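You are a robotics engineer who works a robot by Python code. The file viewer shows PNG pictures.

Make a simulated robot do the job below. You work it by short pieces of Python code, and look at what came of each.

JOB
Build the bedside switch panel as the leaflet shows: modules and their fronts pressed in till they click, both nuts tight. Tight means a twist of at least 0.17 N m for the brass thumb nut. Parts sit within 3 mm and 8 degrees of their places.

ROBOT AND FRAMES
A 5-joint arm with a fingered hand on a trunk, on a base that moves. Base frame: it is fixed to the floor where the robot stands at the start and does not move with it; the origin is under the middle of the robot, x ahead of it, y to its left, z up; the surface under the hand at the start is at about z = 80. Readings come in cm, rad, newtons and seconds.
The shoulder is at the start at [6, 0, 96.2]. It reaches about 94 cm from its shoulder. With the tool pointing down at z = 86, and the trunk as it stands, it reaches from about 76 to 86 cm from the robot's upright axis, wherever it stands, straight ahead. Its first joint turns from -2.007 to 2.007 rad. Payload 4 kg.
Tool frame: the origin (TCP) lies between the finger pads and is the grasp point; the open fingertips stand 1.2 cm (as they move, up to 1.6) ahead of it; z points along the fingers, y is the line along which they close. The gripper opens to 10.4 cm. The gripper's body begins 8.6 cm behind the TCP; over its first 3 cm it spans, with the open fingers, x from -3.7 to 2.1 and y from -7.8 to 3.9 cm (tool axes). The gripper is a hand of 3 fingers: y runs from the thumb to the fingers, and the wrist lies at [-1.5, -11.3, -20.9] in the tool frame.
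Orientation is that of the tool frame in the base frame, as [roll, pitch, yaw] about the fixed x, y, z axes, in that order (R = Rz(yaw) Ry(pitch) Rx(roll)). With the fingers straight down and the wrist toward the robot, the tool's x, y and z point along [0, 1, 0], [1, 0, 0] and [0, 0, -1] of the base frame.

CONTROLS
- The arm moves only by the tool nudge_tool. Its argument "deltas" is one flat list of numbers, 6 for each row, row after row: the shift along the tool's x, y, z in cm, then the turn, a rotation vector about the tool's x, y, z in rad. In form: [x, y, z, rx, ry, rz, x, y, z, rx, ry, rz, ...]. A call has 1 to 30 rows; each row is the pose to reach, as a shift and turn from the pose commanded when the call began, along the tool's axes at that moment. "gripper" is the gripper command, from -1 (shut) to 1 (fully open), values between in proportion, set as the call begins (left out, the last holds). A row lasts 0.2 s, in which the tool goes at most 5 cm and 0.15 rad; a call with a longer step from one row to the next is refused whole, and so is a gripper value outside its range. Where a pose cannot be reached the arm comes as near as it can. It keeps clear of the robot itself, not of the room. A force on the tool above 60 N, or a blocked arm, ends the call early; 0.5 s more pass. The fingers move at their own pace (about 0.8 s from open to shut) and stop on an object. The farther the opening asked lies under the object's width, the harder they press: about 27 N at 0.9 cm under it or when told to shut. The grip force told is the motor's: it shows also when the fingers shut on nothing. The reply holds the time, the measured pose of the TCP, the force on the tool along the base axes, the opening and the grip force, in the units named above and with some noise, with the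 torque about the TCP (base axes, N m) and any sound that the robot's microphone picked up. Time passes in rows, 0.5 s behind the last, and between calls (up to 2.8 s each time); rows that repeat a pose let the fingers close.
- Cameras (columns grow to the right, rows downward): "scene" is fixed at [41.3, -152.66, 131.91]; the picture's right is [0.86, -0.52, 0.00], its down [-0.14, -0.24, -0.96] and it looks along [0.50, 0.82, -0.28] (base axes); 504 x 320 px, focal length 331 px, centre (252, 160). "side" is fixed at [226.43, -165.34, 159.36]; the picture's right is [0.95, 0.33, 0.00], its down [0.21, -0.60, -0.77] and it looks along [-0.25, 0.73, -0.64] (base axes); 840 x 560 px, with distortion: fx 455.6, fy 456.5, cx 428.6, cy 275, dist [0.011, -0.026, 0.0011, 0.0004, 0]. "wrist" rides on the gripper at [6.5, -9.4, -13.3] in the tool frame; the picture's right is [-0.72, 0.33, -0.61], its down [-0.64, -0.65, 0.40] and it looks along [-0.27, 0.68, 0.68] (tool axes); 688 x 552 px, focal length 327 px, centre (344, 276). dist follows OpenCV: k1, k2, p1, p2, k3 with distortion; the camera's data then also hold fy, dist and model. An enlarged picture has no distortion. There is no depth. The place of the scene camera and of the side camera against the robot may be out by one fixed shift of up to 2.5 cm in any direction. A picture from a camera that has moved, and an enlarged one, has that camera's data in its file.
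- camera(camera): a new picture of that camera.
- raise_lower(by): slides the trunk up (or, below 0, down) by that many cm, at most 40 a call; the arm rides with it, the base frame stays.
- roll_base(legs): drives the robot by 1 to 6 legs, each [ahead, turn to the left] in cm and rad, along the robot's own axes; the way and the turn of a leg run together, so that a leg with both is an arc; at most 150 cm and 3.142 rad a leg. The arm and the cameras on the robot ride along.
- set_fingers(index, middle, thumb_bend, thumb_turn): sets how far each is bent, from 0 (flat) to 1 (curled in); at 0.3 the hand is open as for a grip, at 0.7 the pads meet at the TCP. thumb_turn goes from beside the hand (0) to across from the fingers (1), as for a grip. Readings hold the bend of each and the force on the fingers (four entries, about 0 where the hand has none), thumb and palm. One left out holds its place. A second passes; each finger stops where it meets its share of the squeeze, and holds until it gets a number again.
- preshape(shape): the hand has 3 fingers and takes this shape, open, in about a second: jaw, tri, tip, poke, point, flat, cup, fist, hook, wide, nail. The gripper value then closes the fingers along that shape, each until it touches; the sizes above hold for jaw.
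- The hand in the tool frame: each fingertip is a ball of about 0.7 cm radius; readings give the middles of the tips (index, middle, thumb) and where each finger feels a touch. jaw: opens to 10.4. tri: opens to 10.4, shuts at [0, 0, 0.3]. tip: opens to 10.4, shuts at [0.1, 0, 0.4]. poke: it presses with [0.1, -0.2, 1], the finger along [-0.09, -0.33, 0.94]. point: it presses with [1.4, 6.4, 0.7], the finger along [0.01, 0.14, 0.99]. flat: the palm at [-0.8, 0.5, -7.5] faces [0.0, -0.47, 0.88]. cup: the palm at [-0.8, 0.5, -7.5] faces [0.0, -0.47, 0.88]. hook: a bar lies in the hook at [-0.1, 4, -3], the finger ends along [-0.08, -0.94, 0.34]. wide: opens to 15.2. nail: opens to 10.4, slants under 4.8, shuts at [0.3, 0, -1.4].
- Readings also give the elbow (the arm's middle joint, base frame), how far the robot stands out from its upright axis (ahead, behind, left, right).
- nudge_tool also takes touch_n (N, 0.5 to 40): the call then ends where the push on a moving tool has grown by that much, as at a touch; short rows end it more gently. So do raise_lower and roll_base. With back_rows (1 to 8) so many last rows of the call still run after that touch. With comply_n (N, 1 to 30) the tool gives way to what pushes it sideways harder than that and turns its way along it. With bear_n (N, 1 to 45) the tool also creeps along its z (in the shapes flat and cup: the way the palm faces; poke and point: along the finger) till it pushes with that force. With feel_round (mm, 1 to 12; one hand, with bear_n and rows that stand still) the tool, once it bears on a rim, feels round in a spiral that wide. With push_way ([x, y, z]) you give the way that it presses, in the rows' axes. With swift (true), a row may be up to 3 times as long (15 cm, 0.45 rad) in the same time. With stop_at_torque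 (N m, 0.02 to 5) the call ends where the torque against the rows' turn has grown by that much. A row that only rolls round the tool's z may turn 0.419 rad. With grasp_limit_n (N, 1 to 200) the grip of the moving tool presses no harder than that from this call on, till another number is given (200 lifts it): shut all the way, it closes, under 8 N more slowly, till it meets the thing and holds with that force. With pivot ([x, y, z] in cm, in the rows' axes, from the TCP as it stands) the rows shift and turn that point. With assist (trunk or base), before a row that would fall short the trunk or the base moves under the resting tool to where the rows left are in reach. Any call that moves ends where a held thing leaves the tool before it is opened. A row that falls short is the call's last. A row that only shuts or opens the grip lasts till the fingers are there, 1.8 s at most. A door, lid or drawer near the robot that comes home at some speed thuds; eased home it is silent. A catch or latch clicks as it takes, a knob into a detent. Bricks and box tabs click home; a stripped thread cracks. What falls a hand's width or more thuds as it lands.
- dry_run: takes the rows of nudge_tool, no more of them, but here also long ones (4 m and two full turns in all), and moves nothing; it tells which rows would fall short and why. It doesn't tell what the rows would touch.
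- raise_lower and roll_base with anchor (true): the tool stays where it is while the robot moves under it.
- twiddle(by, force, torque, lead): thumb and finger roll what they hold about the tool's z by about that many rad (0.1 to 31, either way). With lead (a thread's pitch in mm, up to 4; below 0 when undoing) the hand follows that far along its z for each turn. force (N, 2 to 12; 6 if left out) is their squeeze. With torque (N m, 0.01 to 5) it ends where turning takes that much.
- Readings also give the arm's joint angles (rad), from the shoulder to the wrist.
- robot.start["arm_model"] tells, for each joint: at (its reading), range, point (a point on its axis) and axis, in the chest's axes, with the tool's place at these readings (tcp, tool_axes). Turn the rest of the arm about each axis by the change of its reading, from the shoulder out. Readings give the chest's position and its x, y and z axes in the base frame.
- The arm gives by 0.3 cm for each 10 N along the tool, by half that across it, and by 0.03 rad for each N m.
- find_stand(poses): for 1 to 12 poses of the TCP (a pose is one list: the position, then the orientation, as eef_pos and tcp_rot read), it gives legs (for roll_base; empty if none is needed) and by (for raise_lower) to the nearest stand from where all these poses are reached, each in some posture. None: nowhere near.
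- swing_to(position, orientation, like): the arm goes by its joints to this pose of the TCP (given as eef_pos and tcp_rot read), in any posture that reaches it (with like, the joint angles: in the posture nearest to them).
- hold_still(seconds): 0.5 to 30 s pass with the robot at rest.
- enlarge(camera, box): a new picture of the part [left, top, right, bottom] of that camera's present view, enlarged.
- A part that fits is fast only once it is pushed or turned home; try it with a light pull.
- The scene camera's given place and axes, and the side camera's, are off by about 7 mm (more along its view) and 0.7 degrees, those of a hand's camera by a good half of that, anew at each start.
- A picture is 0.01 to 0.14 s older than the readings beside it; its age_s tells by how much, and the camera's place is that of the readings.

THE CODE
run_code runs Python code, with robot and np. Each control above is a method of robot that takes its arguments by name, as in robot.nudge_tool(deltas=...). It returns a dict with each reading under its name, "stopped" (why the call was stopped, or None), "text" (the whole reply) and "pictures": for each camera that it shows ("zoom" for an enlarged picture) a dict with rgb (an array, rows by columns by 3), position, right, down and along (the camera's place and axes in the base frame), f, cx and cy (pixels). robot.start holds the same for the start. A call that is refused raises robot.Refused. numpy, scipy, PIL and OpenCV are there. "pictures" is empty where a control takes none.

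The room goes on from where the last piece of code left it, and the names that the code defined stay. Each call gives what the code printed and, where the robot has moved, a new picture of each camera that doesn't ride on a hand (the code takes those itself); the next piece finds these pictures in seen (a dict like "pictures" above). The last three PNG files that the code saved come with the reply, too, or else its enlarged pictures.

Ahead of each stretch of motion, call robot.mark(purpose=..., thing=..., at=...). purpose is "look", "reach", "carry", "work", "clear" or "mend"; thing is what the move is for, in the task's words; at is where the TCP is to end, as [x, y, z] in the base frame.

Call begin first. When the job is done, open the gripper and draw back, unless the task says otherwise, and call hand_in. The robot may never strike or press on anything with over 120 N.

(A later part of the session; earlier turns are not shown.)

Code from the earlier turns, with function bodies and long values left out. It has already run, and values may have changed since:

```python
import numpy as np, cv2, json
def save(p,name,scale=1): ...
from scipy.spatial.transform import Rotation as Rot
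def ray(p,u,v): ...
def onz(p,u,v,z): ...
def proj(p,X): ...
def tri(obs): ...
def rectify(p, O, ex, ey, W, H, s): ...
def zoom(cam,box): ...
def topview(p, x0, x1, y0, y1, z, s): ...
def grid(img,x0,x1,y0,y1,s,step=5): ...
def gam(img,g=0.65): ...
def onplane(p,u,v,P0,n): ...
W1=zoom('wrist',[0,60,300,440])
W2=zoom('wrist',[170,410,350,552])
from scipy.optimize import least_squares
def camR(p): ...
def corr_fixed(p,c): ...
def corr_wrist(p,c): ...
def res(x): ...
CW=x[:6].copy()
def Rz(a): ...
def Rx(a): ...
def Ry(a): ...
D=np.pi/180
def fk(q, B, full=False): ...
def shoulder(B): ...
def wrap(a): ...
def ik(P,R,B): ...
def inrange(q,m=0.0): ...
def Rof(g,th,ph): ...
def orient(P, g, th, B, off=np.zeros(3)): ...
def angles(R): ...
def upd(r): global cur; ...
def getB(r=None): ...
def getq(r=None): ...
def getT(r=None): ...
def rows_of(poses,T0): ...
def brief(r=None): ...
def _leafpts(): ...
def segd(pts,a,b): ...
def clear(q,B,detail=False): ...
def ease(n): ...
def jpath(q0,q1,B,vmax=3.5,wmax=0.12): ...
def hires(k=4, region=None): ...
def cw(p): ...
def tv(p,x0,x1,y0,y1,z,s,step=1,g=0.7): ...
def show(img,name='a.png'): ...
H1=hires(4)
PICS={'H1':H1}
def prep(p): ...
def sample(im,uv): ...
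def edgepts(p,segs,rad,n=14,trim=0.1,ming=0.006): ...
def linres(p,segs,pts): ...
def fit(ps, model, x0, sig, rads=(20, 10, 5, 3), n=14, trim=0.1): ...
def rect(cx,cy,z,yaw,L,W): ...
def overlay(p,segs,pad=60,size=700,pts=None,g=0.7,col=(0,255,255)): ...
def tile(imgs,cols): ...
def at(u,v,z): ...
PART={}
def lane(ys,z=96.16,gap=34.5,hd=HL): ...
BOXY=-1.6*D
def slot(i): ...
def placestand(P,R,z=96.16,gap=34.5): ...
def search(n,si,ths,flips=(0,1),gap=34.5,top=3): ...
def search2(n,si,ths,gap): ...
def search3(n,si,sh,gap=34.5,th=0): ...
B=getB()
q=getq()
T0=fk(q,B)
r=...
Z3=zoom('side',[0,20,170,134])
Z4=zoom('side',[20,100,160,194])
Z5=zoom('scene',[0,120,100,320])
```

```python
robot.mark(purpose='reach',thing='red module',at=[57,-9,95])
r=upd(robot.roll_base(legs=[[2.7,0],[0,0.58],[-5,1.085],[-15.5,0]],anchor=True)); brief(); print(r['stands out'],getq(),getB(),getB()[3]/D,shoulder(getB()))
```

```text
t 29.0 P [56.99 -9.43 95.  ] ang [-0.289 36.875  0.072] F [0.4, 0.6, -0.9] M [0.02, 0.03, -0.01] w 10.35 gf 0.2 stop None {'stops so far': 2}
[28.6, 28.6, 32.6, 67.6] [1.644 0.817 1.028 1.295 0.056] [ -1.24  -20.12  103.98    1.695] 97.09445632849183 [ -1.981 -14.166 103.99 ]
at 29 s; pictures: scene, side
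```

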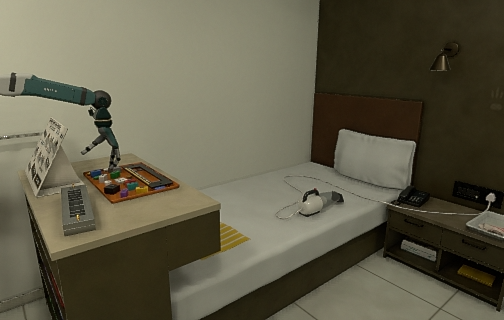

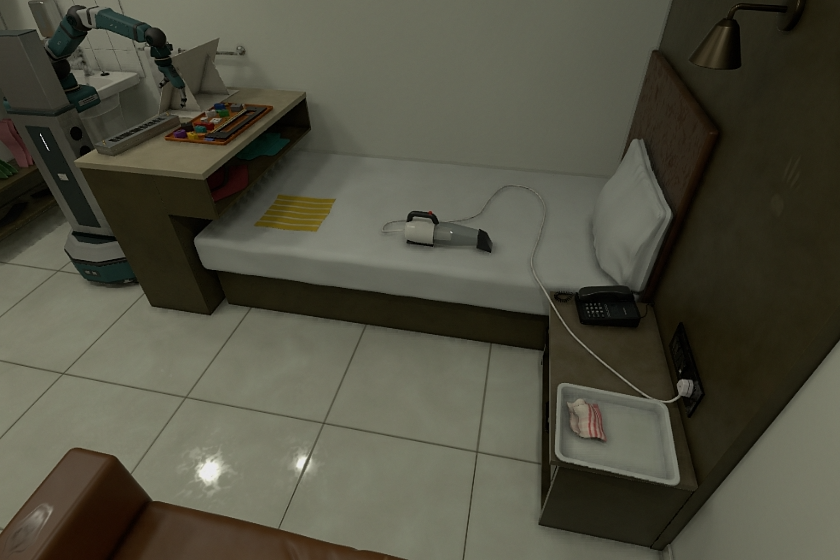

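```python
lib4=r'''
def gval(w): return float(np.clip(2*w/10.4-1,-1,1))
def here():
    return fk(getq(),getB())
def cpath(wps,B,vmax=3.5,wmax=0.12,n=None,blend=0.0,off=np.zeros(3),lin=False):
    # wps: list of (P,g,th) including the start; the tilt is solved for each row
    A=np.array([np.r_[w[0],w[1]*25,w[2]*25] for w in wps],float)
    if blend>0 and len(A)>2:
        pts=[A[0]]
        for i in range(1,len(A)-1):
            a=A[i-1]-A[i];b=A[i+1]-A[i];la=np.linalg.norm(a);lb=np.linalg.norm(b)
            p0=A[i]+a/la*min(blend,la*(0.6 if i==1 else .5));p2=A[i]+b/lb*min(blend,lb*(0.6 if i==len(A)-2 else .5))
            pts+=[(1-t)**2*p0+2*t*(1-t)*A[i]+t*t*p2 for t in np.linspace(0,1,9)]
        A=np.array(pts+[A[-1]])
    s=np.r_[0,np.cumsum(np.linalg.norm(np.diff(A,axis=0),axis=1)+1e-9)]
    if n is None: n=max(2,int(np.ceil(1.57*s[-1]/vmax)))
    while True:
        u=(np.arange(1,n+1)/n if lin else ease(n))*s[-1];X=np.stack([np.interp(u,s,A[:,k]) for k in range(5)],1);poses=[]
        for x in np.vstack([A[:1],X]):
            R,ph=orient(x[:3],x[3]/25,x[4]/25,B,off);assert R is not None,'no orientation'
            poses.append((x[:3]-R@off,R))
        if max(Rot.from_matrix(a[1].T@b[1]).magnitude() for a,b in zip(poses,poses[1:]))<=wmax or n>=30: break
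        n+=1
    return poses[1:]
def check(poses,B,minc=1.5):
    qs=[ik(P,R,B) for P,R in poses];assert all(inrange(q) for q in qs),('range',[q for q in qs if not inrange(q)][:1])
    c=min(clear(q,B) for q in qs);assert c>=minc,('leaflet',c);return c
def wp_now():
    P,R=here();g,th,ph=angles(R);return (P,g,th)
def go(poses,T0=None,quiet=False,**kw):
    check(poses,getB());r=upd(robot.nudge_tool(deltas=rows_of(poses,T0 or here()),**kw))
    if not quiet: brief()
    return r
'''
open('lib4.py','w').write(lib4); exec(lib4)
Pg=PART['red']['p']
robot.mark(purpose='reach',thing='red module',at=[float(Pg[0]),float(Pg[1]),82.6])
r=upd(robot.preshape(shape='tip')); print(r['fingertips'],r['bend'],r['width'])
B=getB(); tgt=Pg+[0,0,3.2]
poses=cpath([wp_now(),(tgt,PART['red']['yaw'],0)],B); print(len(poses),check(poses,B),np.array(angles(poses[-1][1]))/D)
r=go(poses,gripper=gval(6.2)); print(r['fingertips'],r['bend'],here()[0])
H2=hires(4); PICS['H2']=H2
show(cv2.resize(gam(H2['rgb']),None,fx=.4,fy=.4,interpolation=cv2.INTER_AREA))
```

```text
[[0.1, 5.78, 0.32], [-0.98, -0.25, -4.25], [0.01, -5.88, 0.21]] [0.3, 0.9, 0.3, 0.97] 10.32
10 7.222923438935039 [ 0.16  -0.     3.239]
t 32.4 P [69.11 -6.73 86.29] ang [ 0.236 -0.091  3.266] F [0.0, -0.5, 0.2] M [0.01, -0.01, -0.02] w 6.18 gf 0.1 stop None {"joints allow a turn about the tool's z of": [0.0, 0.0], 'stops so far': 2}
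[[0.08, 3.84, 0.33], [-0.91, -0.4, -4.66], [0.0, -3.94, 0.31]] [0.46, 0.93, 0.46, 1.0] [69.115 -6.738 86.345]
at 32 s; pictures: scene, side, a.png
```

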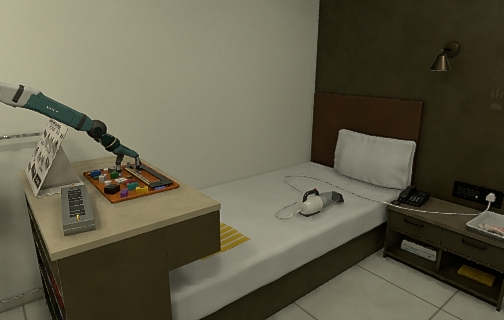

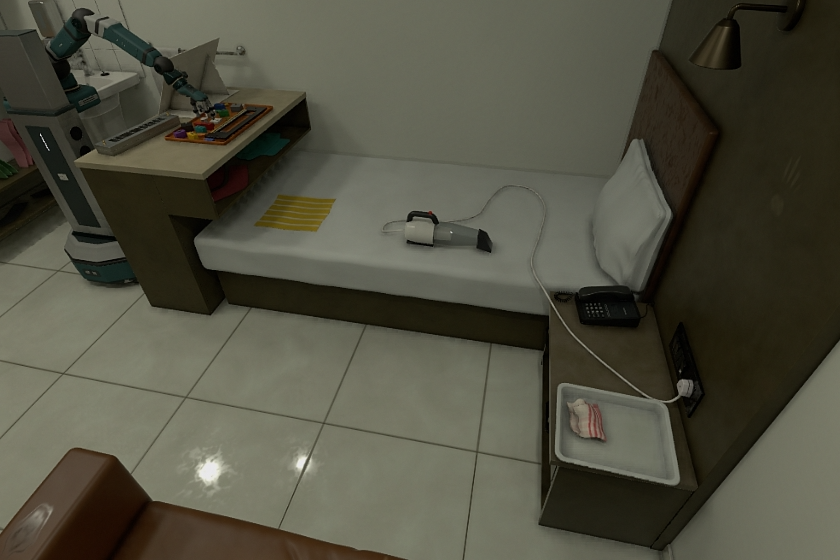

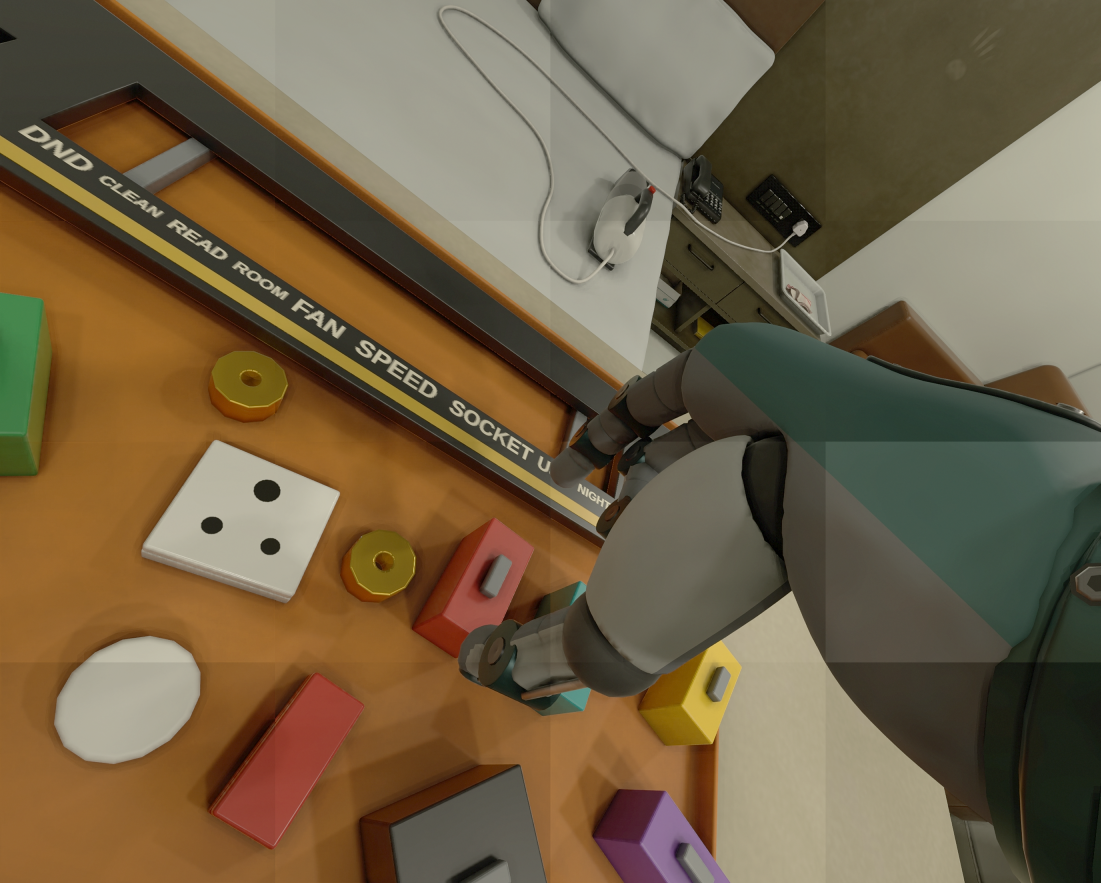

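```python
lib5=r'''
def viaCam(p,c,segs):
    # world segments -> the same as the nominal camera p would have to see them, given the correction c
    q=corr_wrist(p,c);M=camR(p)@camR(q).T
    S=(np.asarray(segs)-q['position'])@M.T+np.array(p['position']);return S
def boxsegs(bx,slots=range(9),outer=True):
    # bx: x,y,z of slot 1's middle, yaw, pitch, slot length, wall
    x,y,z,yaw,pit,SLn,wall=bx[:7];o=[];offs=np.array([0,1,2,3,4,5.5,7.5,9,10])*pit
    for i in slots:
        c=np.array([x,y,z])+Rz(yaw)@[0,-offs[i],0];o+=rect(c[0],c[1],z,yaw,SLn,pit*(2 if i in(5,6) else 1)-wall)
    return o
'''
open('lib5.py','w').write(lib5); exec(lib5)
# start values for yellow / purple from H2
h2=cw(H2)
for n,uv in dict(yellow=[(717,640),(741,671),(712,744),(670,744)],purple=[(617,790),(665,792)]).items(): print(n,[onz(h2,u/.4,v/.4,83.1) for u,v in uv])
sel={'H1':(H1,['red','fsock','fred','green','black','white','blue'],range(9)),'H2':(H2,['red','fsock','fred'],[]),'W2':(W2,[],[6,7,8])}
pn=['red','fsock','fred','green','black','white','blue']
def unpack(x):
    c=x[:6];dp=x[6:24].reshape(3,6);zm,zf=x[24:26];bx=x[26:33];pp=x[33:].reshape(-1,5);return c,dp,zm,zf,bx,pp
def model(x):
    c,dp,zm,zf,bx,pp=unpack(x);out=[]
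    for k,(p,ns,sl) in enumerate(sel.values()):
        s=[]
        for n in ns:
            a=pp[pn.index(n)];s+=rect(a[0],a[1],zf if n[0]=='f' else zm,a[2],a[3],a[4])
        s+=boxsegs(bx,sl)
        out.append(viaCam(p,c+dp[k],s))
    return out
x0=np.r_[CW,np.zeros(18),83.1,81.6,47.33,-10.8,83.85,-1.6*D,2.48,4.55,0.16,np.concatenate([[*PART[n]['p'][:2],PART[n]['yaw'],PART[n]['L'],PART[n]['W']] for n in pn])]
sig=np.r_[[.2]*3,[.004]*3,([.04]*3+[.001]*3)*3,.5,.5,.5,.5,.5,.02,.05,.1,.05,[.5,.5,.05,.1,.1]*len(pn)]
ims=[overlay(p,s,60,620) for (p,_,_),s in list(zip(sel.values(),model(x0)))[1:]]
show(tile(ims,2))
```

```text
yellow [array([ 73.313, -18.421,  83.1  ]), array([ 72.73 , -20.214,  83.1  ]), array([ 68.767, -18.876,  83.1  ]), array([ 67.712, -16.606,  83.1  ])]
purple [array([ 65.186, -14.538,  83.1  ]), array([ 66.051, -16.752,  83.1  ])]
at 32 s; pictures: a.png
```

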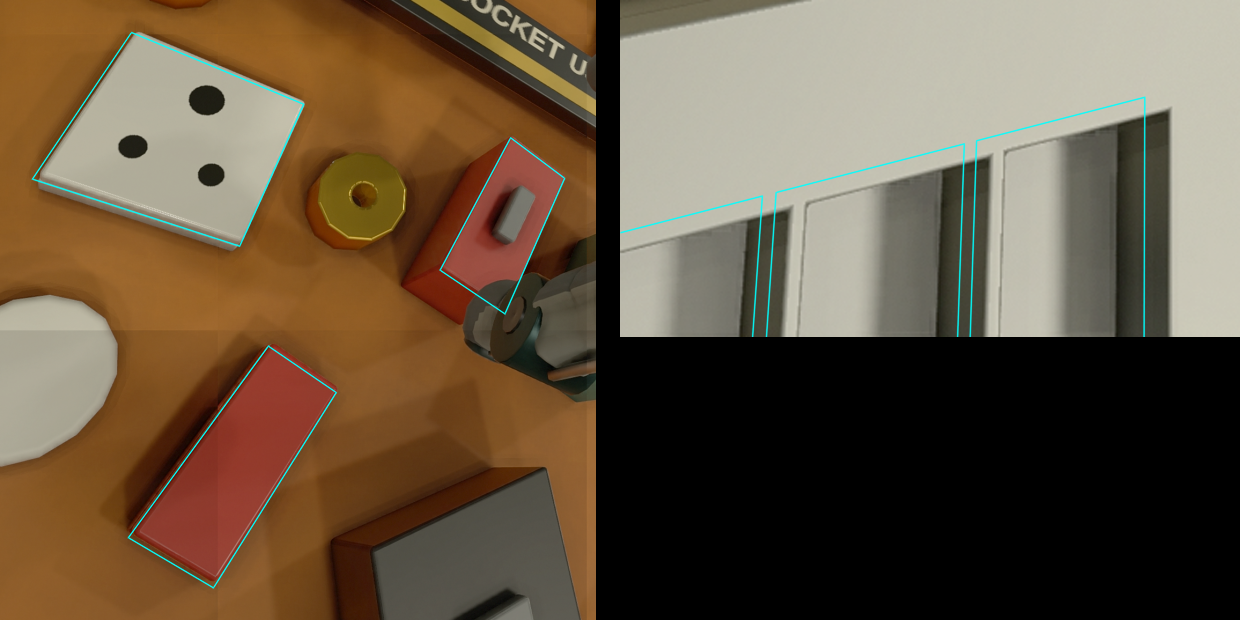

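```python
def patchmatch(pa,pb,X,size=1.6,s=50,search=0.6):
    # the same flat patch in two pictures -> pixel pair
    A=cv2.cvtColor(topview(pa,X[0]-size/2,X[0]+size/2,X[1]-size/2,X[1]+size/2,X[2],s),cv2.COLOR_RGB2GRAY).astype(np.float32)
    e=size/2+search
    Bm=cv2.cvtColor(topview(pb,X[0]-e,X[0]+e,X[1]-e,X[1]+e,X[2],s),cv2.COLOR_RGB2GRAY).astype(np.float32)
    m=cv2.matchTemplate(Bm,A,cv2.TM_CCOEFF_NORMED);j,i=np.unravel_index(m.argmax(),m.shape)
    if not(0<i<m.shape[1]-1 and 0<j<m.shape[0]-1): return None
    sub=lambda a,b,c:0.5*(a-c)/(a-2*b+c)
    di=i+sub(*m[j,i-1:i+2])-(m.shape[1]-1)/2;dj=j+sub(*m[j-1:j+2,i])-(m.shape[0]-1)/2
    return proj(pa,X),proj(pb,X+np.array([-dj/s,-di/s,0])),m.max(),(-dj/s,-di/s)
h1=cw(H1);h2=cw(H2);MATCH=[]
def at1(u,v,z):
    X=np.array([86-v/28,22-u/28,83.2]);return onz(h1,*proj(h1,X),z)
for nm,(u,v,z,sz) in dict(h1=(584,532,81.5,1.2),h2=(572,582,81.5,1.0),h3=(618,571,81.5,1.0),n1=(500,450,81.6,2.0),n2=(707,524,81.6,2.0),t1=(365,360,82,1.4),t2=(430,352,82,1.4),t3=(495,343,82,1.4),t4=(560,335,82,1.4),t5=(625,327,82,1.4),t6=(690,317,82,1.4),t7=(755,308,82,1.4),rt=(806,473,83.45,1.8)).items():
    X=at1(u,v,z);m=patchmatch(h1,h2,X,sz)
    if m: print(nm,X,round(float(m[2]),2),np.round(m[3],3)); MATCH.append((nm,'H1',m[0],'H2',m[1],X))
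def circ(p,X,r=0.7):
    o=np.array(p['position']);d=X-o;d/=np.linalg.norm(d);a=np.cross(d,[0,0,1.]);a/=np.linalg.norm(a);b=np.cross(d,a)
    c=[X+r*(a*np.cos(t)+b*np.sin(t)) for t in np.linspace(0,2*np.pi,25)];return list(zip(c[:-1],c[1:]))
ims=[]
for Hh in (H1,H2):
    P,R=getT(Hh['reading']);print('cam in tool',R.T@(np.array(Hh['position'])-P),Rot.from_matrix(R.T@camR(Hh)).as_rotvec())
    for i in (0,2): ims.append(overlay(cw(Hh),circ(Hh,P+R@np.array(Hh['reading']['fingertips'][i])),70,330,g=.5))
show(tile(ims,4))
```

```text
h1 [67.566  1.345 81.5  ] 1.0 [ 0.131 -0.019]
h2 [65.672  1.799 81.5  ] 0.98 [ 0.118 -0.015]
h3 [66.089  0.057 81.5  ] 0.99 [ 0.111 -0.01 ]
n1 [70.627  4.503 81.6  ] 0.94 [ 0.112 -0.039]
n2 [67.834 -3.31  81.6  ] 0.86 [0.091 0.007]
t1 [73.804  9.44  82.   ] 0.99 [ 0.13  -0.061]
t2 [74.102  7.02  82.   ] 0.98 [ 0.121 -0.066]
t3 [74.437  4.599 82.   ] 0.99 [ 0.113 -0.061]
t4 [74.735  2.179 82.   ] 0.99 [ 0.105 -0.049]
t5 [75.033 -0.241 82.   ] 0.99 [ 0.096 -0.053]
t6 [75.405 -2.662 82.   ] 1.0 [ 0.089 -0.043]
t7 [75.74  -5.082 82.   ] 0.98 [ 0.079 -0.05 ]
rt [69.005 -6.745 83.45 ] 0.94 [ 0.108 -0.037]
cam in tool [  6.679  -9.348 -13.313] [-0.681  0.835  2.344]
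cam in tool [  6.642  -9.334 -13.388] [-0.679  0.834  2.345]
at 32 s; pictures: a.png
```

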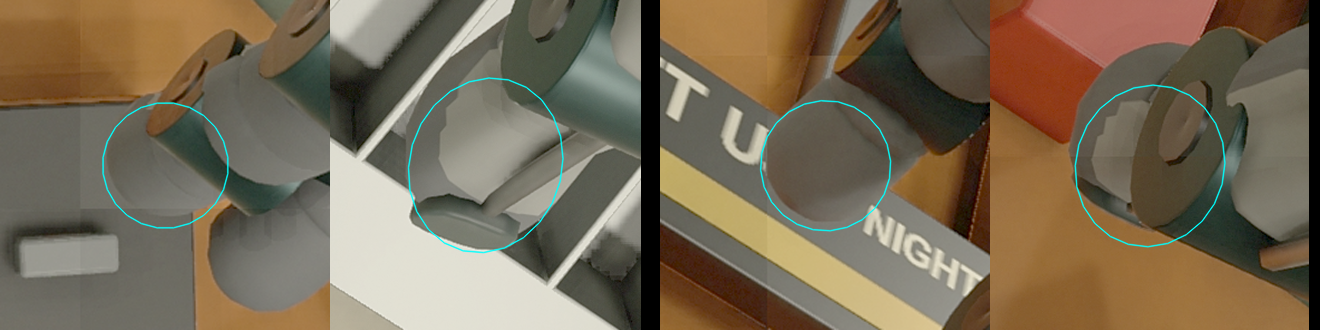

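```python
lib6=r'''
MP=np.array([6.56,-9.45,-13.32]); MR=Rot.from_rotvec([-0.680,0.8345,2.3445]).as_matrix()
def toolof(p):
    R=camR(p)@MR.T;return np.array(p['position'])-R@MP,R
def snap(): return robot.camera(camera='wrist')['pictures']['wrist']
def here():
    return toolof(snap())
def roi(X,pad=25,p=None):
    p=cw(p or snap());uv=proj(p,np.array(X).reshape(-1,3));return [*(uv.min(0)-pad),*(uv.max(0)+pad)]
def hi(X,k=4,pad=25):
    return hires(k,roi(X,pad))
'''
open('lib6.py','w').write(lib6); exec(lib6)
for Hh in (W1,H1,H2):
    P,R=toolof(Hh); rd=Hh.get('reading',robot.start); print(P,getT(rd)[0],fk(getq(rd),getB(rd))[0],Rot.from_matrix(R.T@getT(rd)[1]).as_rotvec())
pt=PART['red']; m=lambda x:rect(x[0],x[1],83.15,x[2],4.41,2.12)
x,inf=fit(cw(H2),m,[*pt['p'][:2],pt['yaw']],[.5,.5,.1],rads=(12,6,3)); print(x[:2],x[2]/D,inf['n'],inf['inl'],inf['med'])
B=getB(); TIPC=np.array([0.04,-0.03,0.33])
T0=here(); g0,th0,_=angles(T0[1])
tgt=np.array([x[0],x[1],83.15-0.5])
poses=cpath([(T0[0]+T0[1]@TIPC,g0,th0),(tgt,x[2],0)],B,n=4,off=TIPC)
robot.mark(purpose='reach',thing='red module',at=list(poses[-1][0]))
r=go(poses,T0); print(here()[0],poses[-1][0])
H3=hi(np.array(m(x)),4,60); PICS['H3']=H3
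show(overlay(cw(H3),m(x),200,700))
```

```text
[ 58.574 -33.52  101.902] [ 58.66 -33.57 101.88] [ 58.569 -33.595 101.865] [ 0.001 -0.003  0.001]
[57.121 -8.877 94.995] [57.03 -8.99 95.06] [57.078 -8.891 95.076] [0.001 0.001 0.   ]
[69.215 -6.649 86.354] [69.11 -6.73 86.29] [69.115 -6.738 86.345] [-0.001 -0.001 -0.001]
[69.036 -6.784] -0.02445148493328327 50 49 0.29
t 33.6 P [68.84 -6.92 82.92] ang [0.246 0.091 3.094] F [-0.2, 0.4, -0.6] M [-0.03, 0.03, 0.0] w 6.18 gf 0.2 stop None {"joints allow a turn about the tool's z of": [0.0, 0.0], 'stops so far': 2}
[68.899 -7.    82.881] [69.066 -6.844 82.977]
at 34 s; pictures: scene, side, a.png
```

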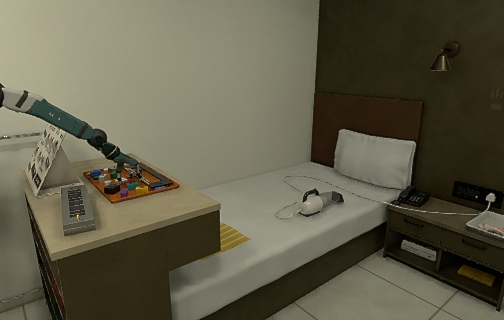

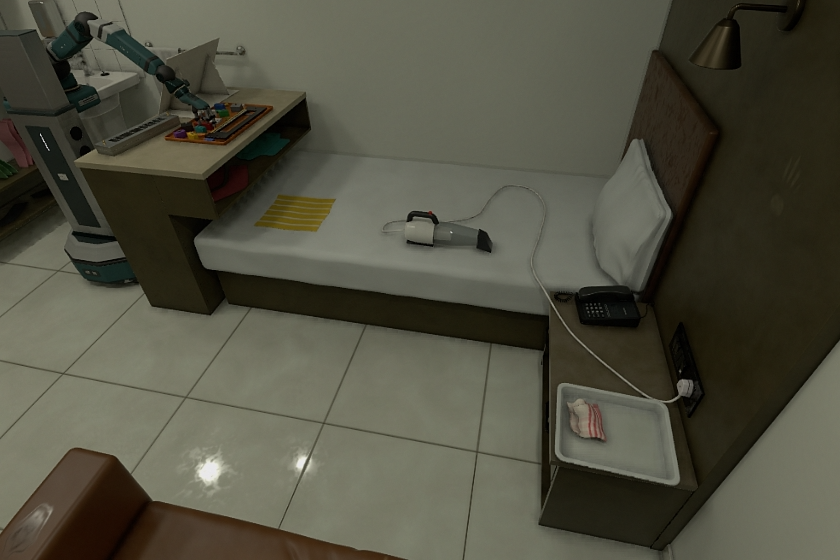

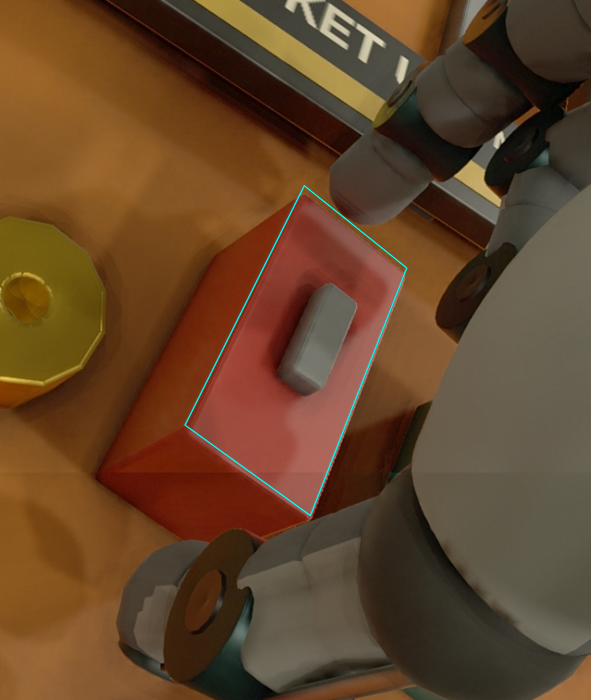

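```python
lib7=r'''
def here():
    Pc,Rc=toolof(snap());Pe,Re=getT();Pf,Rf=fk(getq(),getB())
    R=Rot.from_matrix([Rc,Re,Rf]).mean().as_matrix()
    return (Pc+Pe+Pf)/3,R
def tipwp(T=None,off=None):
    T=T or here();g,th,_=angles(T[1]);return (T[0]+T[1]@(TIPC if off is None else off),g,th)
def grip(limit=15,n=1,g=-1):
    r=upd(robot.nudge_tool(deltas=[0.]*(6*n),gripper=g,grasp_limit_n=limit));brief();print(r['fingertips'],r['finger forces']);return r
'''
open('lib7.py','w').write(lib7); exec(lib7)
robot.mark(purpose='reach',thing='red module',at=list(here()[0]))
r=grip(15); print(r['text'].split('stops so far')[-1])
H4=hi(np.array(m(x)),4,60); PICS['H4']=H4
x2,inf=fit(cw(H4),m,x,[.5,.5,.1],rads=(12,6,3)); print(x2[:2],x2[2]/D,inf['n'],inf['inl'],inf['med'],toolof(H4)[0])
show(overlay(cw(H4),m(x2),200,700))
```

```text
t 35.3 P [68.85 -6.92 82.94] ang [0.246 0.091 3.094] F [0.7, 0.1, 0.8] M [0.01, 0.01, 0.0] w 3.94 gf 15.3 stop None {'mean force': [-0.06, -0.11, -0.01], 'touch': [[0.05, 2.09, 0.53], None, [0.0, -2.45, 0.34]], "joints allow a turn about the tool's z of": [0.0, 0.0], 'stops so far': 2}
[[-0.05, 2.5, 0.49], [-0.94, -0.32, -5.32], [-0.02, -2.84, 0.3]] [13.9, 0.0, 0.1, 0.1, 13.7, 0.1]
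: 2
[69.104 -6.883] -0.6137468938029449 42 35 0.46 [68.9   -7.    82.911]
at 35 s; pictures: scene, side, a.png
```

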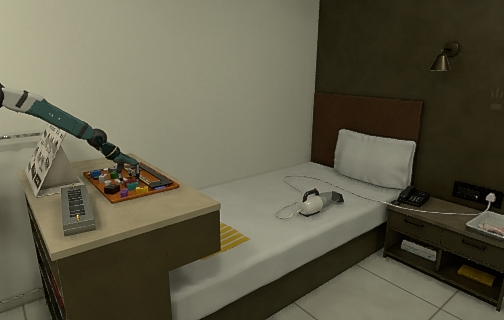

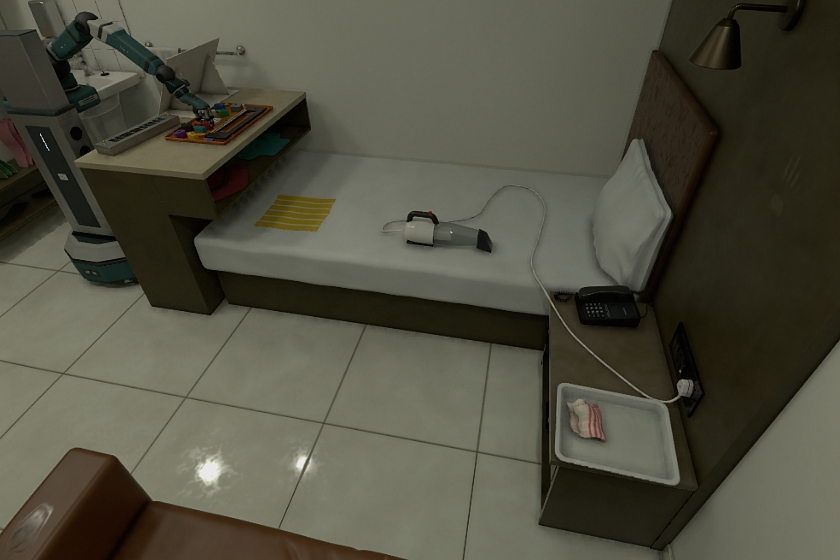

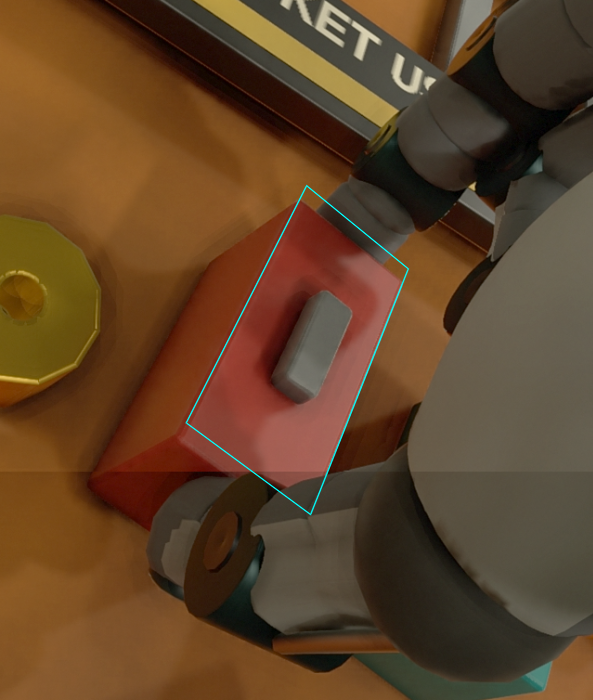

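```python
lib8=r'''
def cuboid(P,R,L,W,H,cam,which=None):
    # P middle of the top face; visible edges as seen from cam
    c=np.array([[L/2,W/2,0],[-L/2,W/2,0],[-L/2,-W/2,0],[L/2,-W/2,0]]);T=c@R.T+P;Bt=(c-[0,0,H])@R.T+P
    nrm=np.array([[0,1,0],[-1,0,0],[0,-1,0],[1,0,0]])@R.T
    vis=which if which is not None else [bool((cam-T[i])@nrm[i]>0.8) for i in range(4)]
    s=[(T[i],T[(i+1)%4]) for i in range(4)]
    for i in range(4):
        if vis[i]: s.append((Bt[i],Bt[(i+1)%4]))
        if vis[i] or vis[i-1]: s.append((T[i],Bt[i]))
    return s,vis
def gradmap(p):
    if '_g' not in p:
        im=prep(p);gx=cv2.Sobel(im,cv2.CV_32F,1,0)/8;gy=cv2.Sobel(im,cv2.CV_32F,0,1)/8;p['_g']=(gx,gy)
    return p['_g']
def score(p,segs,n=16,cap=0.025,blur=1):
    gx,gy=gradmap(p);S=np.asarray(segs);A=proj(p,S[:,0]);Bq=proj(p,S[:,1]);d=Bq-A;ln=np.linalg.norm(d,axis=1);d/=ln[:,None]+1e-9
    t=np.linspace(.06,.94,n);U=A[:,None]+t[None,:,None]*(Bq-A)[:,None];nn=np.stack([-d[:,1],d[:,0]],1);best=0
    for o in np.arange(-blur,blur+.1,1):
        V=U+o*nn[:,None];u=np.clip(V[...,0].astype(int),0,gx.shape[1]-1);v=np.clip(V[...,1].astype(int),0,gx.shape[0]-1)
        g=np.linalg.norm(gx[v,u]*nn[:,None,0:1]+gy[v,u]*nn[:,None,1:2],axis=-1)-0.7*np.linalg.norm(gx[v,u]*d[:,None,0:1]+gy[v,u]*d[:,None,1:2],axis=-1)
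        best=np.maximum(best,np.minimum(g,cap))
    return float((best.mean(1)*ln).sum()/ln.sum()/cap)
def coarse(p,model,x0,spec,blur=2):
    # spec: {index:(half range, step)}
    import itertools
    idx=list(spec);best=(-1,None)
    for dv in itertools.product(*[np.arange(-spec[i][0],spec[i][0]+1e-9,spec[i][1]) for i in idx]):
        x=np.array(x0,float);x[idx]+=dv;s=score(p,model(x),blur=blur)
        if s>best[0]: best=(s,x)
    return best[1],best[0]
'''
open('lib8.py','w').write(lib8); exec(lib8)
ps=[H1,H2,H3]
vis=[cuboid(np.array([69,-6.8,83.15]),np.eye(3),4.4,2.1,2.65,np.array(p['position']))[1] for p in ps]; print(vis)
def model(x):
    return [viaCam(p,CW+np.r_[x[7+3*k:10+3*k],0,0,0],cuboid(x[:3],Rz(x[3]),x[4],x[5],x[6],None,vis[k])[0]) for k,p in enumerate(ps)]
xx,inf=fit(ps,model,[69.03,-6.8,83.15,0,4.41,2.12,2.65]+[0]*9,[.3,.3,.3,.05,.2,.2,.3]+[.08]*9,rads=(10,6,4,3)); print(xx,inf['n'],inf['inl'],inf['med'])
ims=[overlay(p,s,30,420) for p,s in zip(ps,model(xx))]
MD=xx[4:7].copy()
p=cw(H4);v4=vis[2]
m6=lambda x:cuboid(x[:3],Rot.from_rotvec(x[3:6]).as_matrix(),*MD,None,v4)[0]
x6,sc=coarse(p,m6,[68.75,-6.85,xx[2],0,0,0],{0:(.4,.04),1:(.3,.04),5:(.06,.02)})
x6,inf=fit(p,m6,x6,[.3,.3,.3,.05,.05,.05],rads=(6,4,3)); print(x6[:3],x6[3:]/D,sc,inf['n'],inf['inl'],inf['med'])
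ims.append(overlay(p,m6(x6),30,420)); show(tile(ims,4))
```

```text
[[True, True, False, False], [True, True, False, False], [True, True, False, False]]
[69.075 -6.845 83.008 -0.006  4.428  2.153  2.724  0.081 -0.008  0.025 -0.003  0.036 -0.022 -0.025 -0.045 -0.03 ] 361 305 0.33
[68.972 -6.934 83.02 ] [ 0.152  1.404 -1.508] 0.811467196068908 111 99 0.32
at 35 s; pictures: a.png
```

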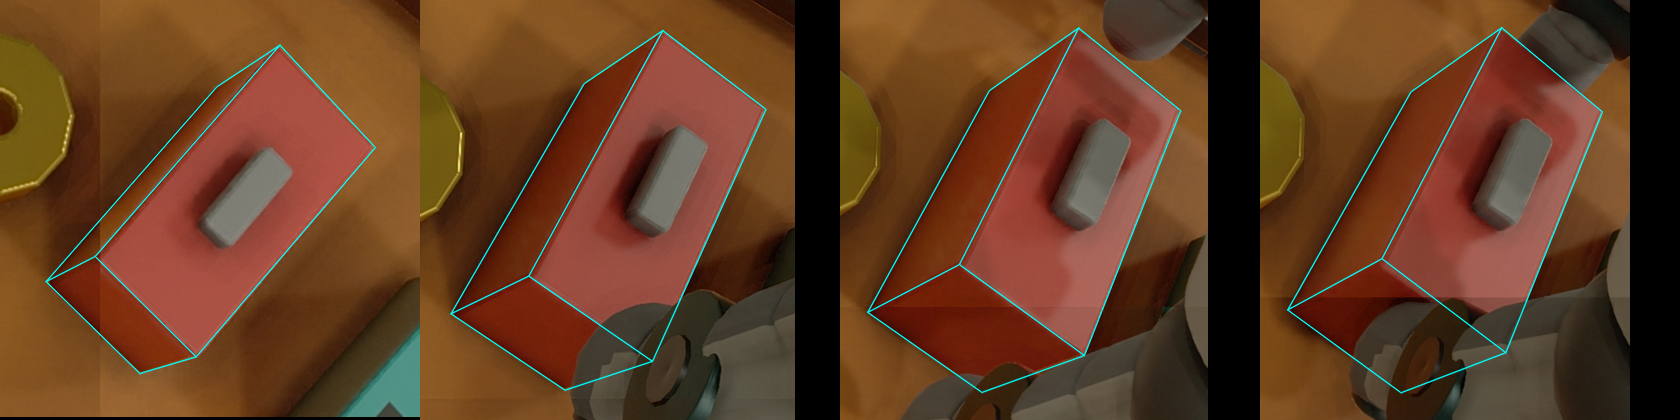

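```python
lib9=r'''
def inhand(p,P,R):
    Pt,Rt=toolof(p);return Rt.T@(P-Pt),Rt.T@R
def placewp(held,Ptop,yaw,B=None):
    # way point for the held part's top middle at Ptop, upright, at yaw
    Rt=Rz(yaw)@held[1].T;g,th,ph=angles(Rt);B=getB() if B is None else B
    R,ph2=orient(np.array(Ptop,float),g,th,B,held[0]);return (np.array(Ptop,float),g,th),(ph2-ph)/D
def heldwp(held,T=None):
    T=T or here();g,th,_=angles(T[1]);return (T[0]+T[1]@held[0],g,th)
def up(w,dz): return (w[0]+[0,0,dz],w[1],w[2])
'''
open('lib9.py','w').write(lib9); exec(lib9)
held=inhand(H4,np.array([68.93,-6.93,83.0]),Rz(-1.3*D)); print(held[0])
B=getB();T0=here();w0_=heldwp(held,T0)
w1,dt=placewp(held,slot(0)+[0,0,MD[2]+0.8],BOXY); print(w1,dt)
poses=cpath([w0_,up(w0_,5.5),up(w1,1.2),w1],B,blend=3.0,off=held[0],vmax=3.2); print(len(poses),check(poses,B),np.array([p[0] for p in poses])[:,[0,2]].T)
robot.mark(purpose='carry',thing='red module',at=list(poses[-1][0]))
r=go(poses,T0); print(r['fingertips'],r.get('touch'))
H5=hires(4); PICS['H5']=H5
P,R=toolof(H5);Pm=P+R@held[0];Rm=R@held[1]
BX=np.array([47.33,-10.8,83.85,-1.6*D,2.48,4.55,0.16])
show(overlay(cw(H5),cuboid(Pm,Rm,*MD,None,v4)[0]+boxsegs(BX,range(6)),150,1100))
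```

```text
[ 0.075  0.031 -0.085]
(array([ 47.33 , -10.8  ,  87.374]), np.float64(-0.0023127072791175787), np.float64(-0.0016555906673964378)) -1.6641753362064475
Traceback (most recent call last):
  File "code33", line 17, in <module>
    poses=cpath([w0_,up(w0_,5.5),up(w1,1.2),w1],B,blend=3.0,off=held[0],vmax=3.2); print(len(poses),check(poses,B),np.array([p[0] for p in poses])[:,[0,2]].T)
                                                                                                    ~~~~~^^^^^^^^^
AssertionError: ('leaflet', np.float64(1.33682470454601))
at 35 s; pictures: none, as the robot has not moved
```

```python
mid=(np.array([54.5,-13.0,88.8]),w1[1]-1*D,w1[2])
poses=cpath([w0_,up(w0_,5.5),mid,w1],B,blend=3.0,off=held[0],vmax=3.2); print(len(poses),check(poses,B),np.array([p[0] for p in poses]).T)
robot.mark(purpose='carry',thing='red module',at=list(poses[-1][0]))
r=go(poses,T0); print(r['fingertips'],r.get('touch'))
H5=hires(4); PICS['H5']=H5
P,R=toolof(H5);Pm=P+R@held[0];Rm=R@held[1]
BX=np.array([47.33,-10.8,83.85,-1.6*D,2.48,4.55,0.16])
show(overlay(cw(H5),cuboid(Pm,Rm,*MD,None,v4)[0]+boxsegs(BX,range(6)),150,1100))
```

```text
14 3.309583937847436 [[ 68.854  68.854  68.824  68.008  65.754  63.09   60.286  57.481  54.7    52.145  50.103  48.572  47.621  47.299]
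 [ -6.944  -6.944  -6.957  -7.304  -8.265  -9.399 -10.594 -11.789 -12.539 -12.338 -11.734 -11.263 -10.972 -10.873]
 [ 83.229  84.243  85.875  87.787  88.456  88.517  88.581  88.645  88.577  88.245  87.845  87.54   87.351  87.287]]
t 38.6 P [ 47.48 -10.79  87.23] ang [-0.396 -0.206  1.719] F [1.3, -0.2, 0.0] M [0.01, -0.02, 0.0] w 3.91 gf 15.4 stop None {'touch': [[0.01, 2.11, 0.36], None, [-0.01, -2.42, 0.31]], "joints allow a turn about the tool's z of": [0.0, 0.0], 'stops so far': 2}
[[-0.05, 2.5, 0.49], [-0.9, -0.22, -5.83], [-0.02, -2.84, 0.3]] [[0.01, 2.11, 0.36], None, [-0.01, -2.42, 0.31]]
at 39 s; pictures: scene, side, a.png
```

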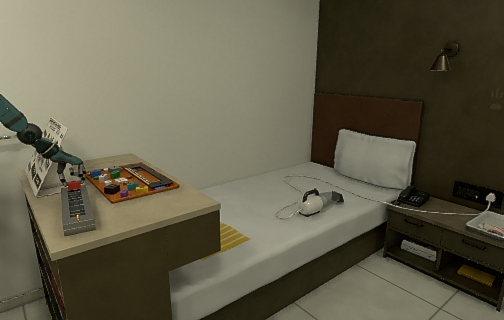

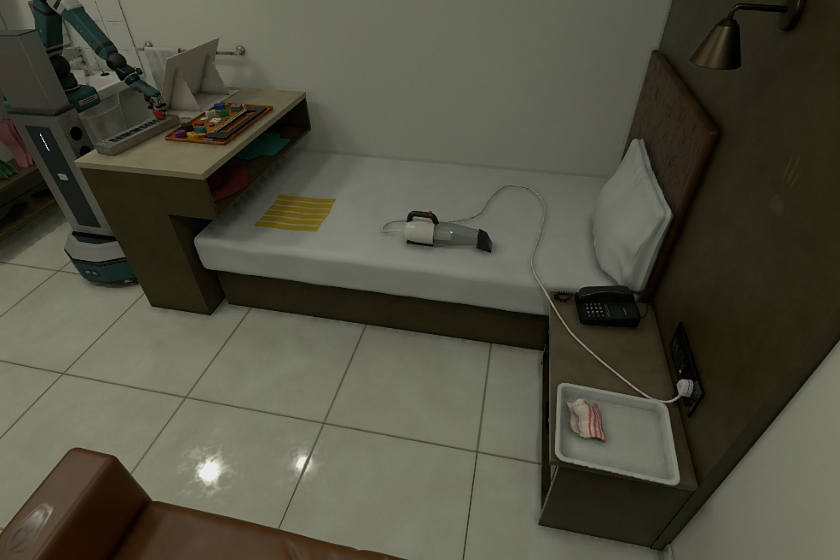

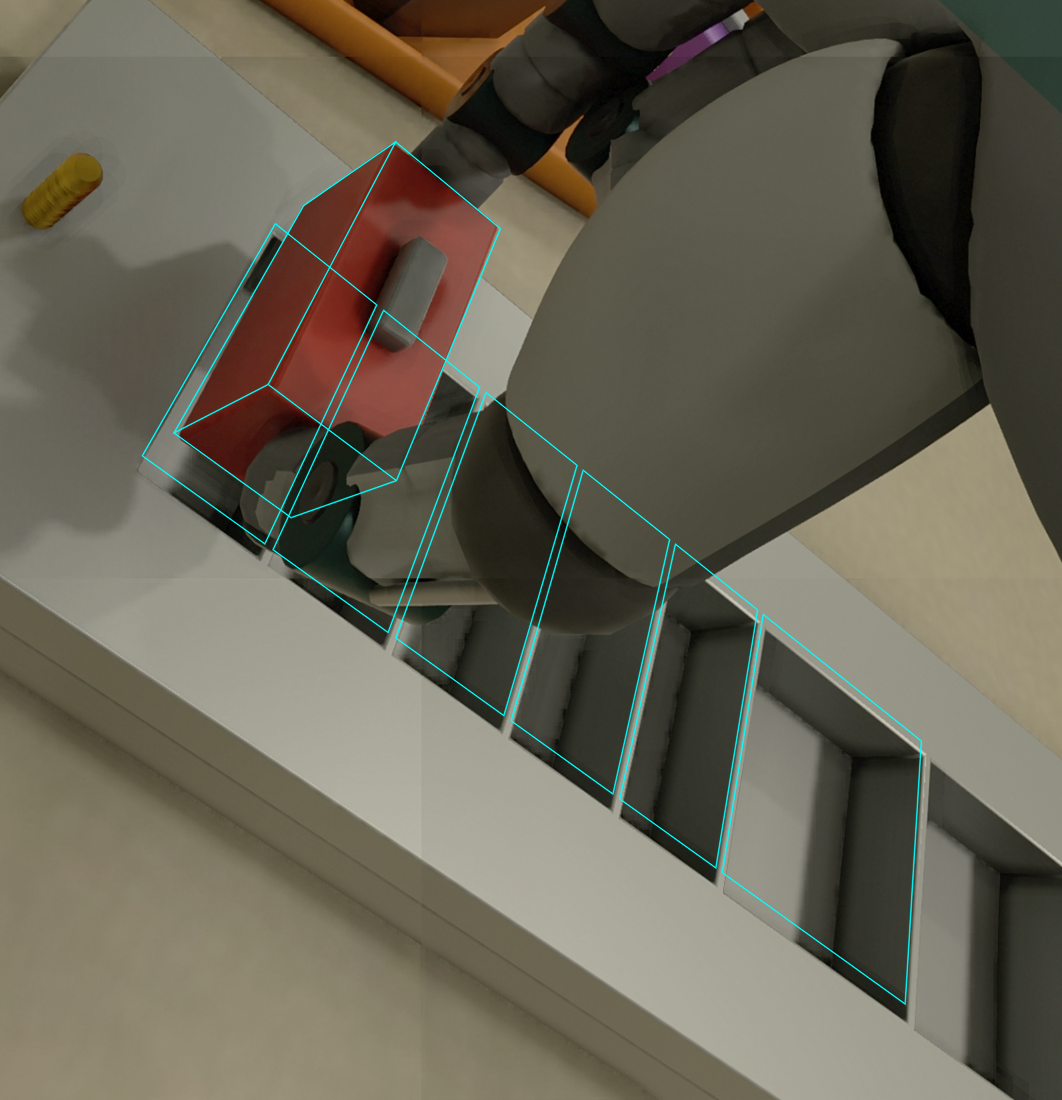

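```python
lib10=r'''
HANDPOLY=np.array([(695,335),(730,316),(790,326),(860,350),(1000,380),(1101,410),(1101,883),(990,883),(975,820),(935,785),(865,715),(805,645),(785,600),(720,648),(640,700),(600,690),(570,640),(585,560),(596,510),(615,440),(675,400),(676,360)])/1.6
def setmask(p,extra=None,hand=True):
    # pixels hidden by the hand or by the extra point clouds (world, for the corrected camera)
    k=p['f']/327.3;o=np.array([p['cx']-344*k,p['cy']-276*k]);m=np.zeros(p['rgb'].shape[:2],np.uint8);q=cw(p) if '_nom' not in p else p
    if hand:
        cv2.fillPoly(m,[(HANDPOLY*k+o).astype(np.int32)],1)
        rd=p.get('reading',robot.start);P,R=toolof(p);tp=np.array(rd['fingertips'])
        for t,anc,rad in((tp[0],(690,385),20),(tp[1],(690,430),20),(tp[2],(600,650),27)):
            a=proj(q,P+R@t);b=np.array(anc)/1.6*k+o
            cv2.line(m,tuple(int(v) for v in a),tuple(int(v) for v in b),1,int(2*rad*k*(0.8 if rad==20 else 1)))
        mid=proj(q,P+R@(tp[2]+[0,-0.7,-1.8]));cv2.circle(m,tuple(int(v) for v in mid),int(34*k),1,-1)
    for X in extra or []: cv2.fillConvexPoly(m,cv2.convexHull(proj(q,np.asarray(X).reshape(-1,3)).astype(np.int32)),1)
    p['_mask']=cv2.dilate(m,np.ones((9,9),np.uint8)) if extra else m
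    return p
_edgepts0=edgepts if edgepts.__name__=='edgepts' and not getattr(edgepts,'wrapped',0) else _edgepts0
def edgepts(p,segs,rad,n=14,trim=0.1,ming=0.006):
    o=_edgepts0(p,segs,rad,n,trim,ming);m=p.get('_mask')
    if m is None: return o
    return [q for q in o if not m[int(np.clip(q[1][1],0,m.shape[0]-1)),int(np.clip(q[1][0],0,m.shape[1]-1))]]
edgepts.wrapped=1
def corners(P,R,L,W,H): return np.array([[a*L/2,b*W/2,-c*H] for a in(-1,1) for b in(-1,1) for c in(0,1)])@R.T+P
def boxall(bx,slots=range(9)):
    # bx[7:] outer length, outer width
    c=np.array(bx[:3])+Rz(bx[3])@[0,-5*bx[4],0];o=rect(c[0],c[1],c[2],bx[3],bx[8],bx[7]);s=boxsegs(bx,slots)
    for a,b in o:
        k=max(1,int(np.linalg.norm(b-a)/4));s+=[(a+(b-a)*i/k,a+(b-a)*(i+1)/k) for i in range(k)]
    return s
'''
open('lib10.py','w').write(lib10); exec(lib10)
BX=np.r_[BX[:7],36.7,8.85]
for p in (H1,W2): prep(p); setmask(p)
prep(H5); setmask(H5,[corners(Pm,Rm,*MD)])
sh=[]
for p in (H1,H5,W2):
    x,sc=coarse(cw(p),lambda x:boxall(x),BX,{0:(.5,.04),1:(.5,.04)}); x,inf=fit(cw(p),boxall,x,[.5,.5,1e-4,.02,1e-4,1e-4,1e-4,.3,.3],rads=(8,5,3),n=8)
    print(x[:2],x[3]/D,x[7:],sc,inf['n'],inf['inl'],inf['med']); sh.append(x)
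ps=[H1,H5,W2]
def model(x): return [viaCam(p,x[9:15]+x[15+6*k:21+6*k],boxall(x[:9])) for k,p in enumerate(ps)]
# edge points from the single fits, then one joint solution
pts=[edgepts(p,viaCam(p,CW,boxall(s)),4,8) for p,s in zip(ps,sh)]
x0=np.r_[BX,CW,np.zeros(18)];sig=np.r_[.5,.5,.5,.02,.03,.1,.05,.3,.3,[.15]*3,[.003]*3,([.07]*3+[.0012]*3)*3]
def f(x): return np.concatenate([linres(p,s,q) for p,s,q in zip(ps,model(x),pts)]+[(x-x0)/sig*2.0])
x=least_squares(f,x0,x_scale=sig,loss='soft_l1',f_scale=1.0).x
print(x[:9],x[3]/D);print(x[9:15],CW);print(x[15:].reshape(3,6)); e=f(x)[:-len(x)]; print(np.median(abs(e)),(abs(e)<1.5).mean())
show(tile([overlay(p,s,40,760,pts=q) for p,s,q in list(zip(ps,model(x),pts))[:2]],2))
```

```text
[ 47.315 -10.781] -1.6776403841541787 [36.529  8.837] 0.8098682203360621 294 279 0.34
[ 47.114 -10.868] -1.7143387504016794 [36.848  8.877] 0.695711417511409 259 199 0.39
[ 47.19  -11.147] -1.7630133992282069 [36.735  8.848] 0.09132348013583536 54 54 0.19
[ 46.924 -10.942  83.622  -0.03    2.491   4.571   0.199  36.839   8.899] -1.7136653483932
[-0.039  0.154 -0.087 -0.003 -0.004  0.001] [ 0.014 -0.173 -0.04  -0.005 -0.002 -0.   ]
[[ 0.002  0.018 -0.013  0.    -0.     0.001]
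 [ 0.005  0.015  0.052  0.     0.    -0.001]
 [-0.02  -0.015 -0.038 -0.    -0.     0.   ]]
0.3099051579727501 0.9234608985024958
at 39 s; pictures: a.png
```

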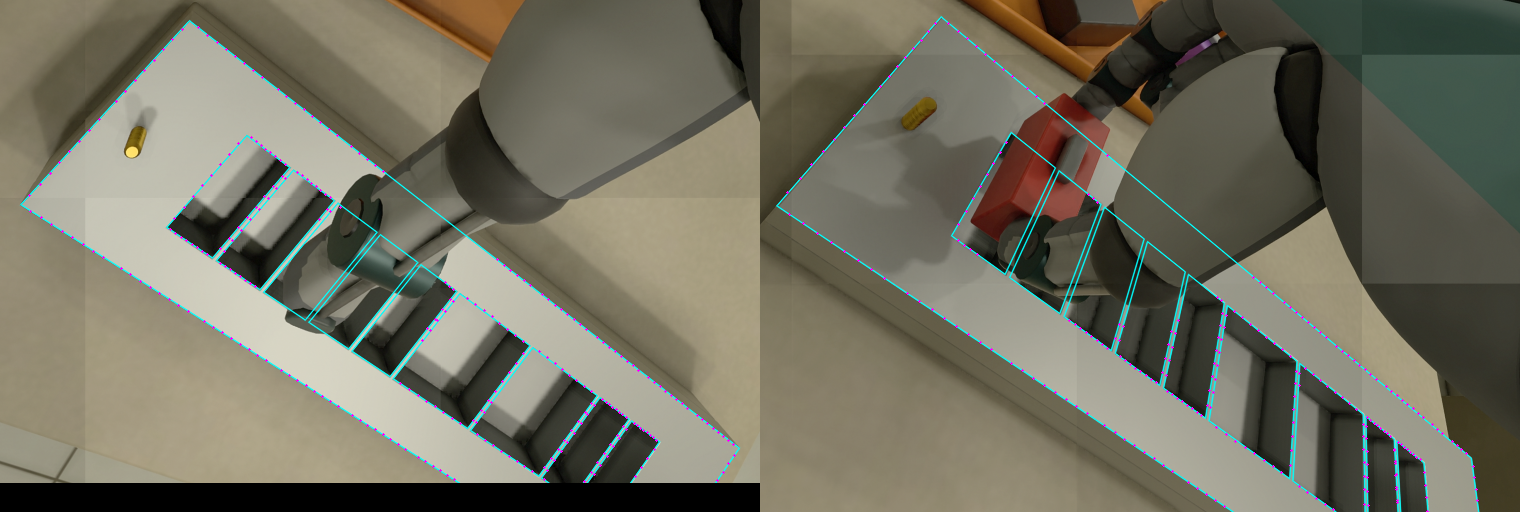

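```python
xb=x.copy(); ptsb=pts
for p in (H2,H3): prep(p); setmask(p)
redp=[edgepts(p,viaCam(p,CW+np.r_[xx[7+3*k:10+3*k],0,0,0],cuboid(xx[:3],Rz(xx[3]),*xx[4:7],None,v4)[0]),3,10) for k,p in enumerate((H1,H2,H3))]
PL=[H1,H5,W2,H2,H3]
# touch points of the held module: its middle lies between them
def f(x):
    bx=x[:9];c=x[9:15];dp=x[15:45].reshape(5,6);rd=x[45:52];X=x[52:].reshape(-1,3);o=[]
    for k in range(3): o.append(linres(PL[k],viaCam(PL[k],c+dp[k],boxall(bx)),ptsb[k]))
    for k,q in zip((0,3,4),redp): o.append(linres(PL[k],viaCam(PL[k],c+dp[k],cuboid(rd[:3],Rz(rd[3]),*rd[4:7],None,v4)[0]),q))
    a=corr_wrist(H1,c+dp[0]);b=corr_wrist(H2,c+dp[3])
    for mm,Xi in zip(MATCH,X): o+=[(proj(a,Xi)-mm[2])*2,(proj(b,Xi)-mm[4])*2]
    o.append((x[:52]-x0[:52])/sig*1.5); o.append([(bx[4]-2.5)/0.003])
    return np.concatenate(o)
x0=np.r_[BX,np.zeros(6),np.zeros(30),xx[:7],np.concatenate([mm[5] for mm in MATCH])]
sig=np.r_[.5,.5,.5,.02,.03,.1,.1,.3,.3,[.25]*3,[.005]*3,([.07]*3+[.001]*3)*5,.5,.5,.5,.05,.2,.2,.2]
s=least_squares(f,x0,x_scale=np.r_[sig,[.1]*(len(x0)-52)],loss='soft_l1',f_scale=1.5);x=s.x
print('box',x[:9],x[3]/D);print('CW',x[9:15]);print(x[15:45].reshape(5,6));print('red',x[45:52]);print(x[52:].reshape(-1,3)[:,2])
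cov=np.linalg.inv(s.jac.T@s.jac)*1.5**2;print('sd',np.sqrt(np.diag(cov))[:15])
xfull=x.copy()
ims=[]
for Hh in (H1,H2,H3):
    P,R=toolof(Hh)
    for i in (0,2): ims.append(overlay(corr_wrist(Hh,x[9:15]),circ(Hh,P+R@np.array(Hh['reading']['fingertips'][i])),50,250,g=.5))
show(tile(ims,6))
```

```text
box [ 46.991 -10.886  83.617  -0.03    2.498   4.585   0.199  36.945   8.925] -1.7204719213582835
CW [-0.055  0.028 -0.166 -0.003 -0.004  0.001]
[[ 0.042  0.022 -0.011 -0.     0.     0.001]
 [ 0.004  0.045  0.11  -0.     0.    -0.   ]
 [ 0.01  -0.017 -0.016 -0.     0.     0.   ]
 [-0.009  0.005 -0.041  0.    -0.    -0.   ]
 [-0.059 -0.06  -0.008 -0.    -0.    -0.   ]]
red [68.97  -6.861 82.785 -0.009  4.477  2.18   2.767]
[81.263 81.019 81.011 81.157 81.039 81.629 81.6   81.607 81.621 81.624 81.624 81.637 83.233]
sd [0.109 0.136 0.138 0.002 0.004 0.01  0.007 0.067 0.017 0.124 0.135 0.13  0.002 0.001 0.002]
at 39 s; pictures: a.png
```

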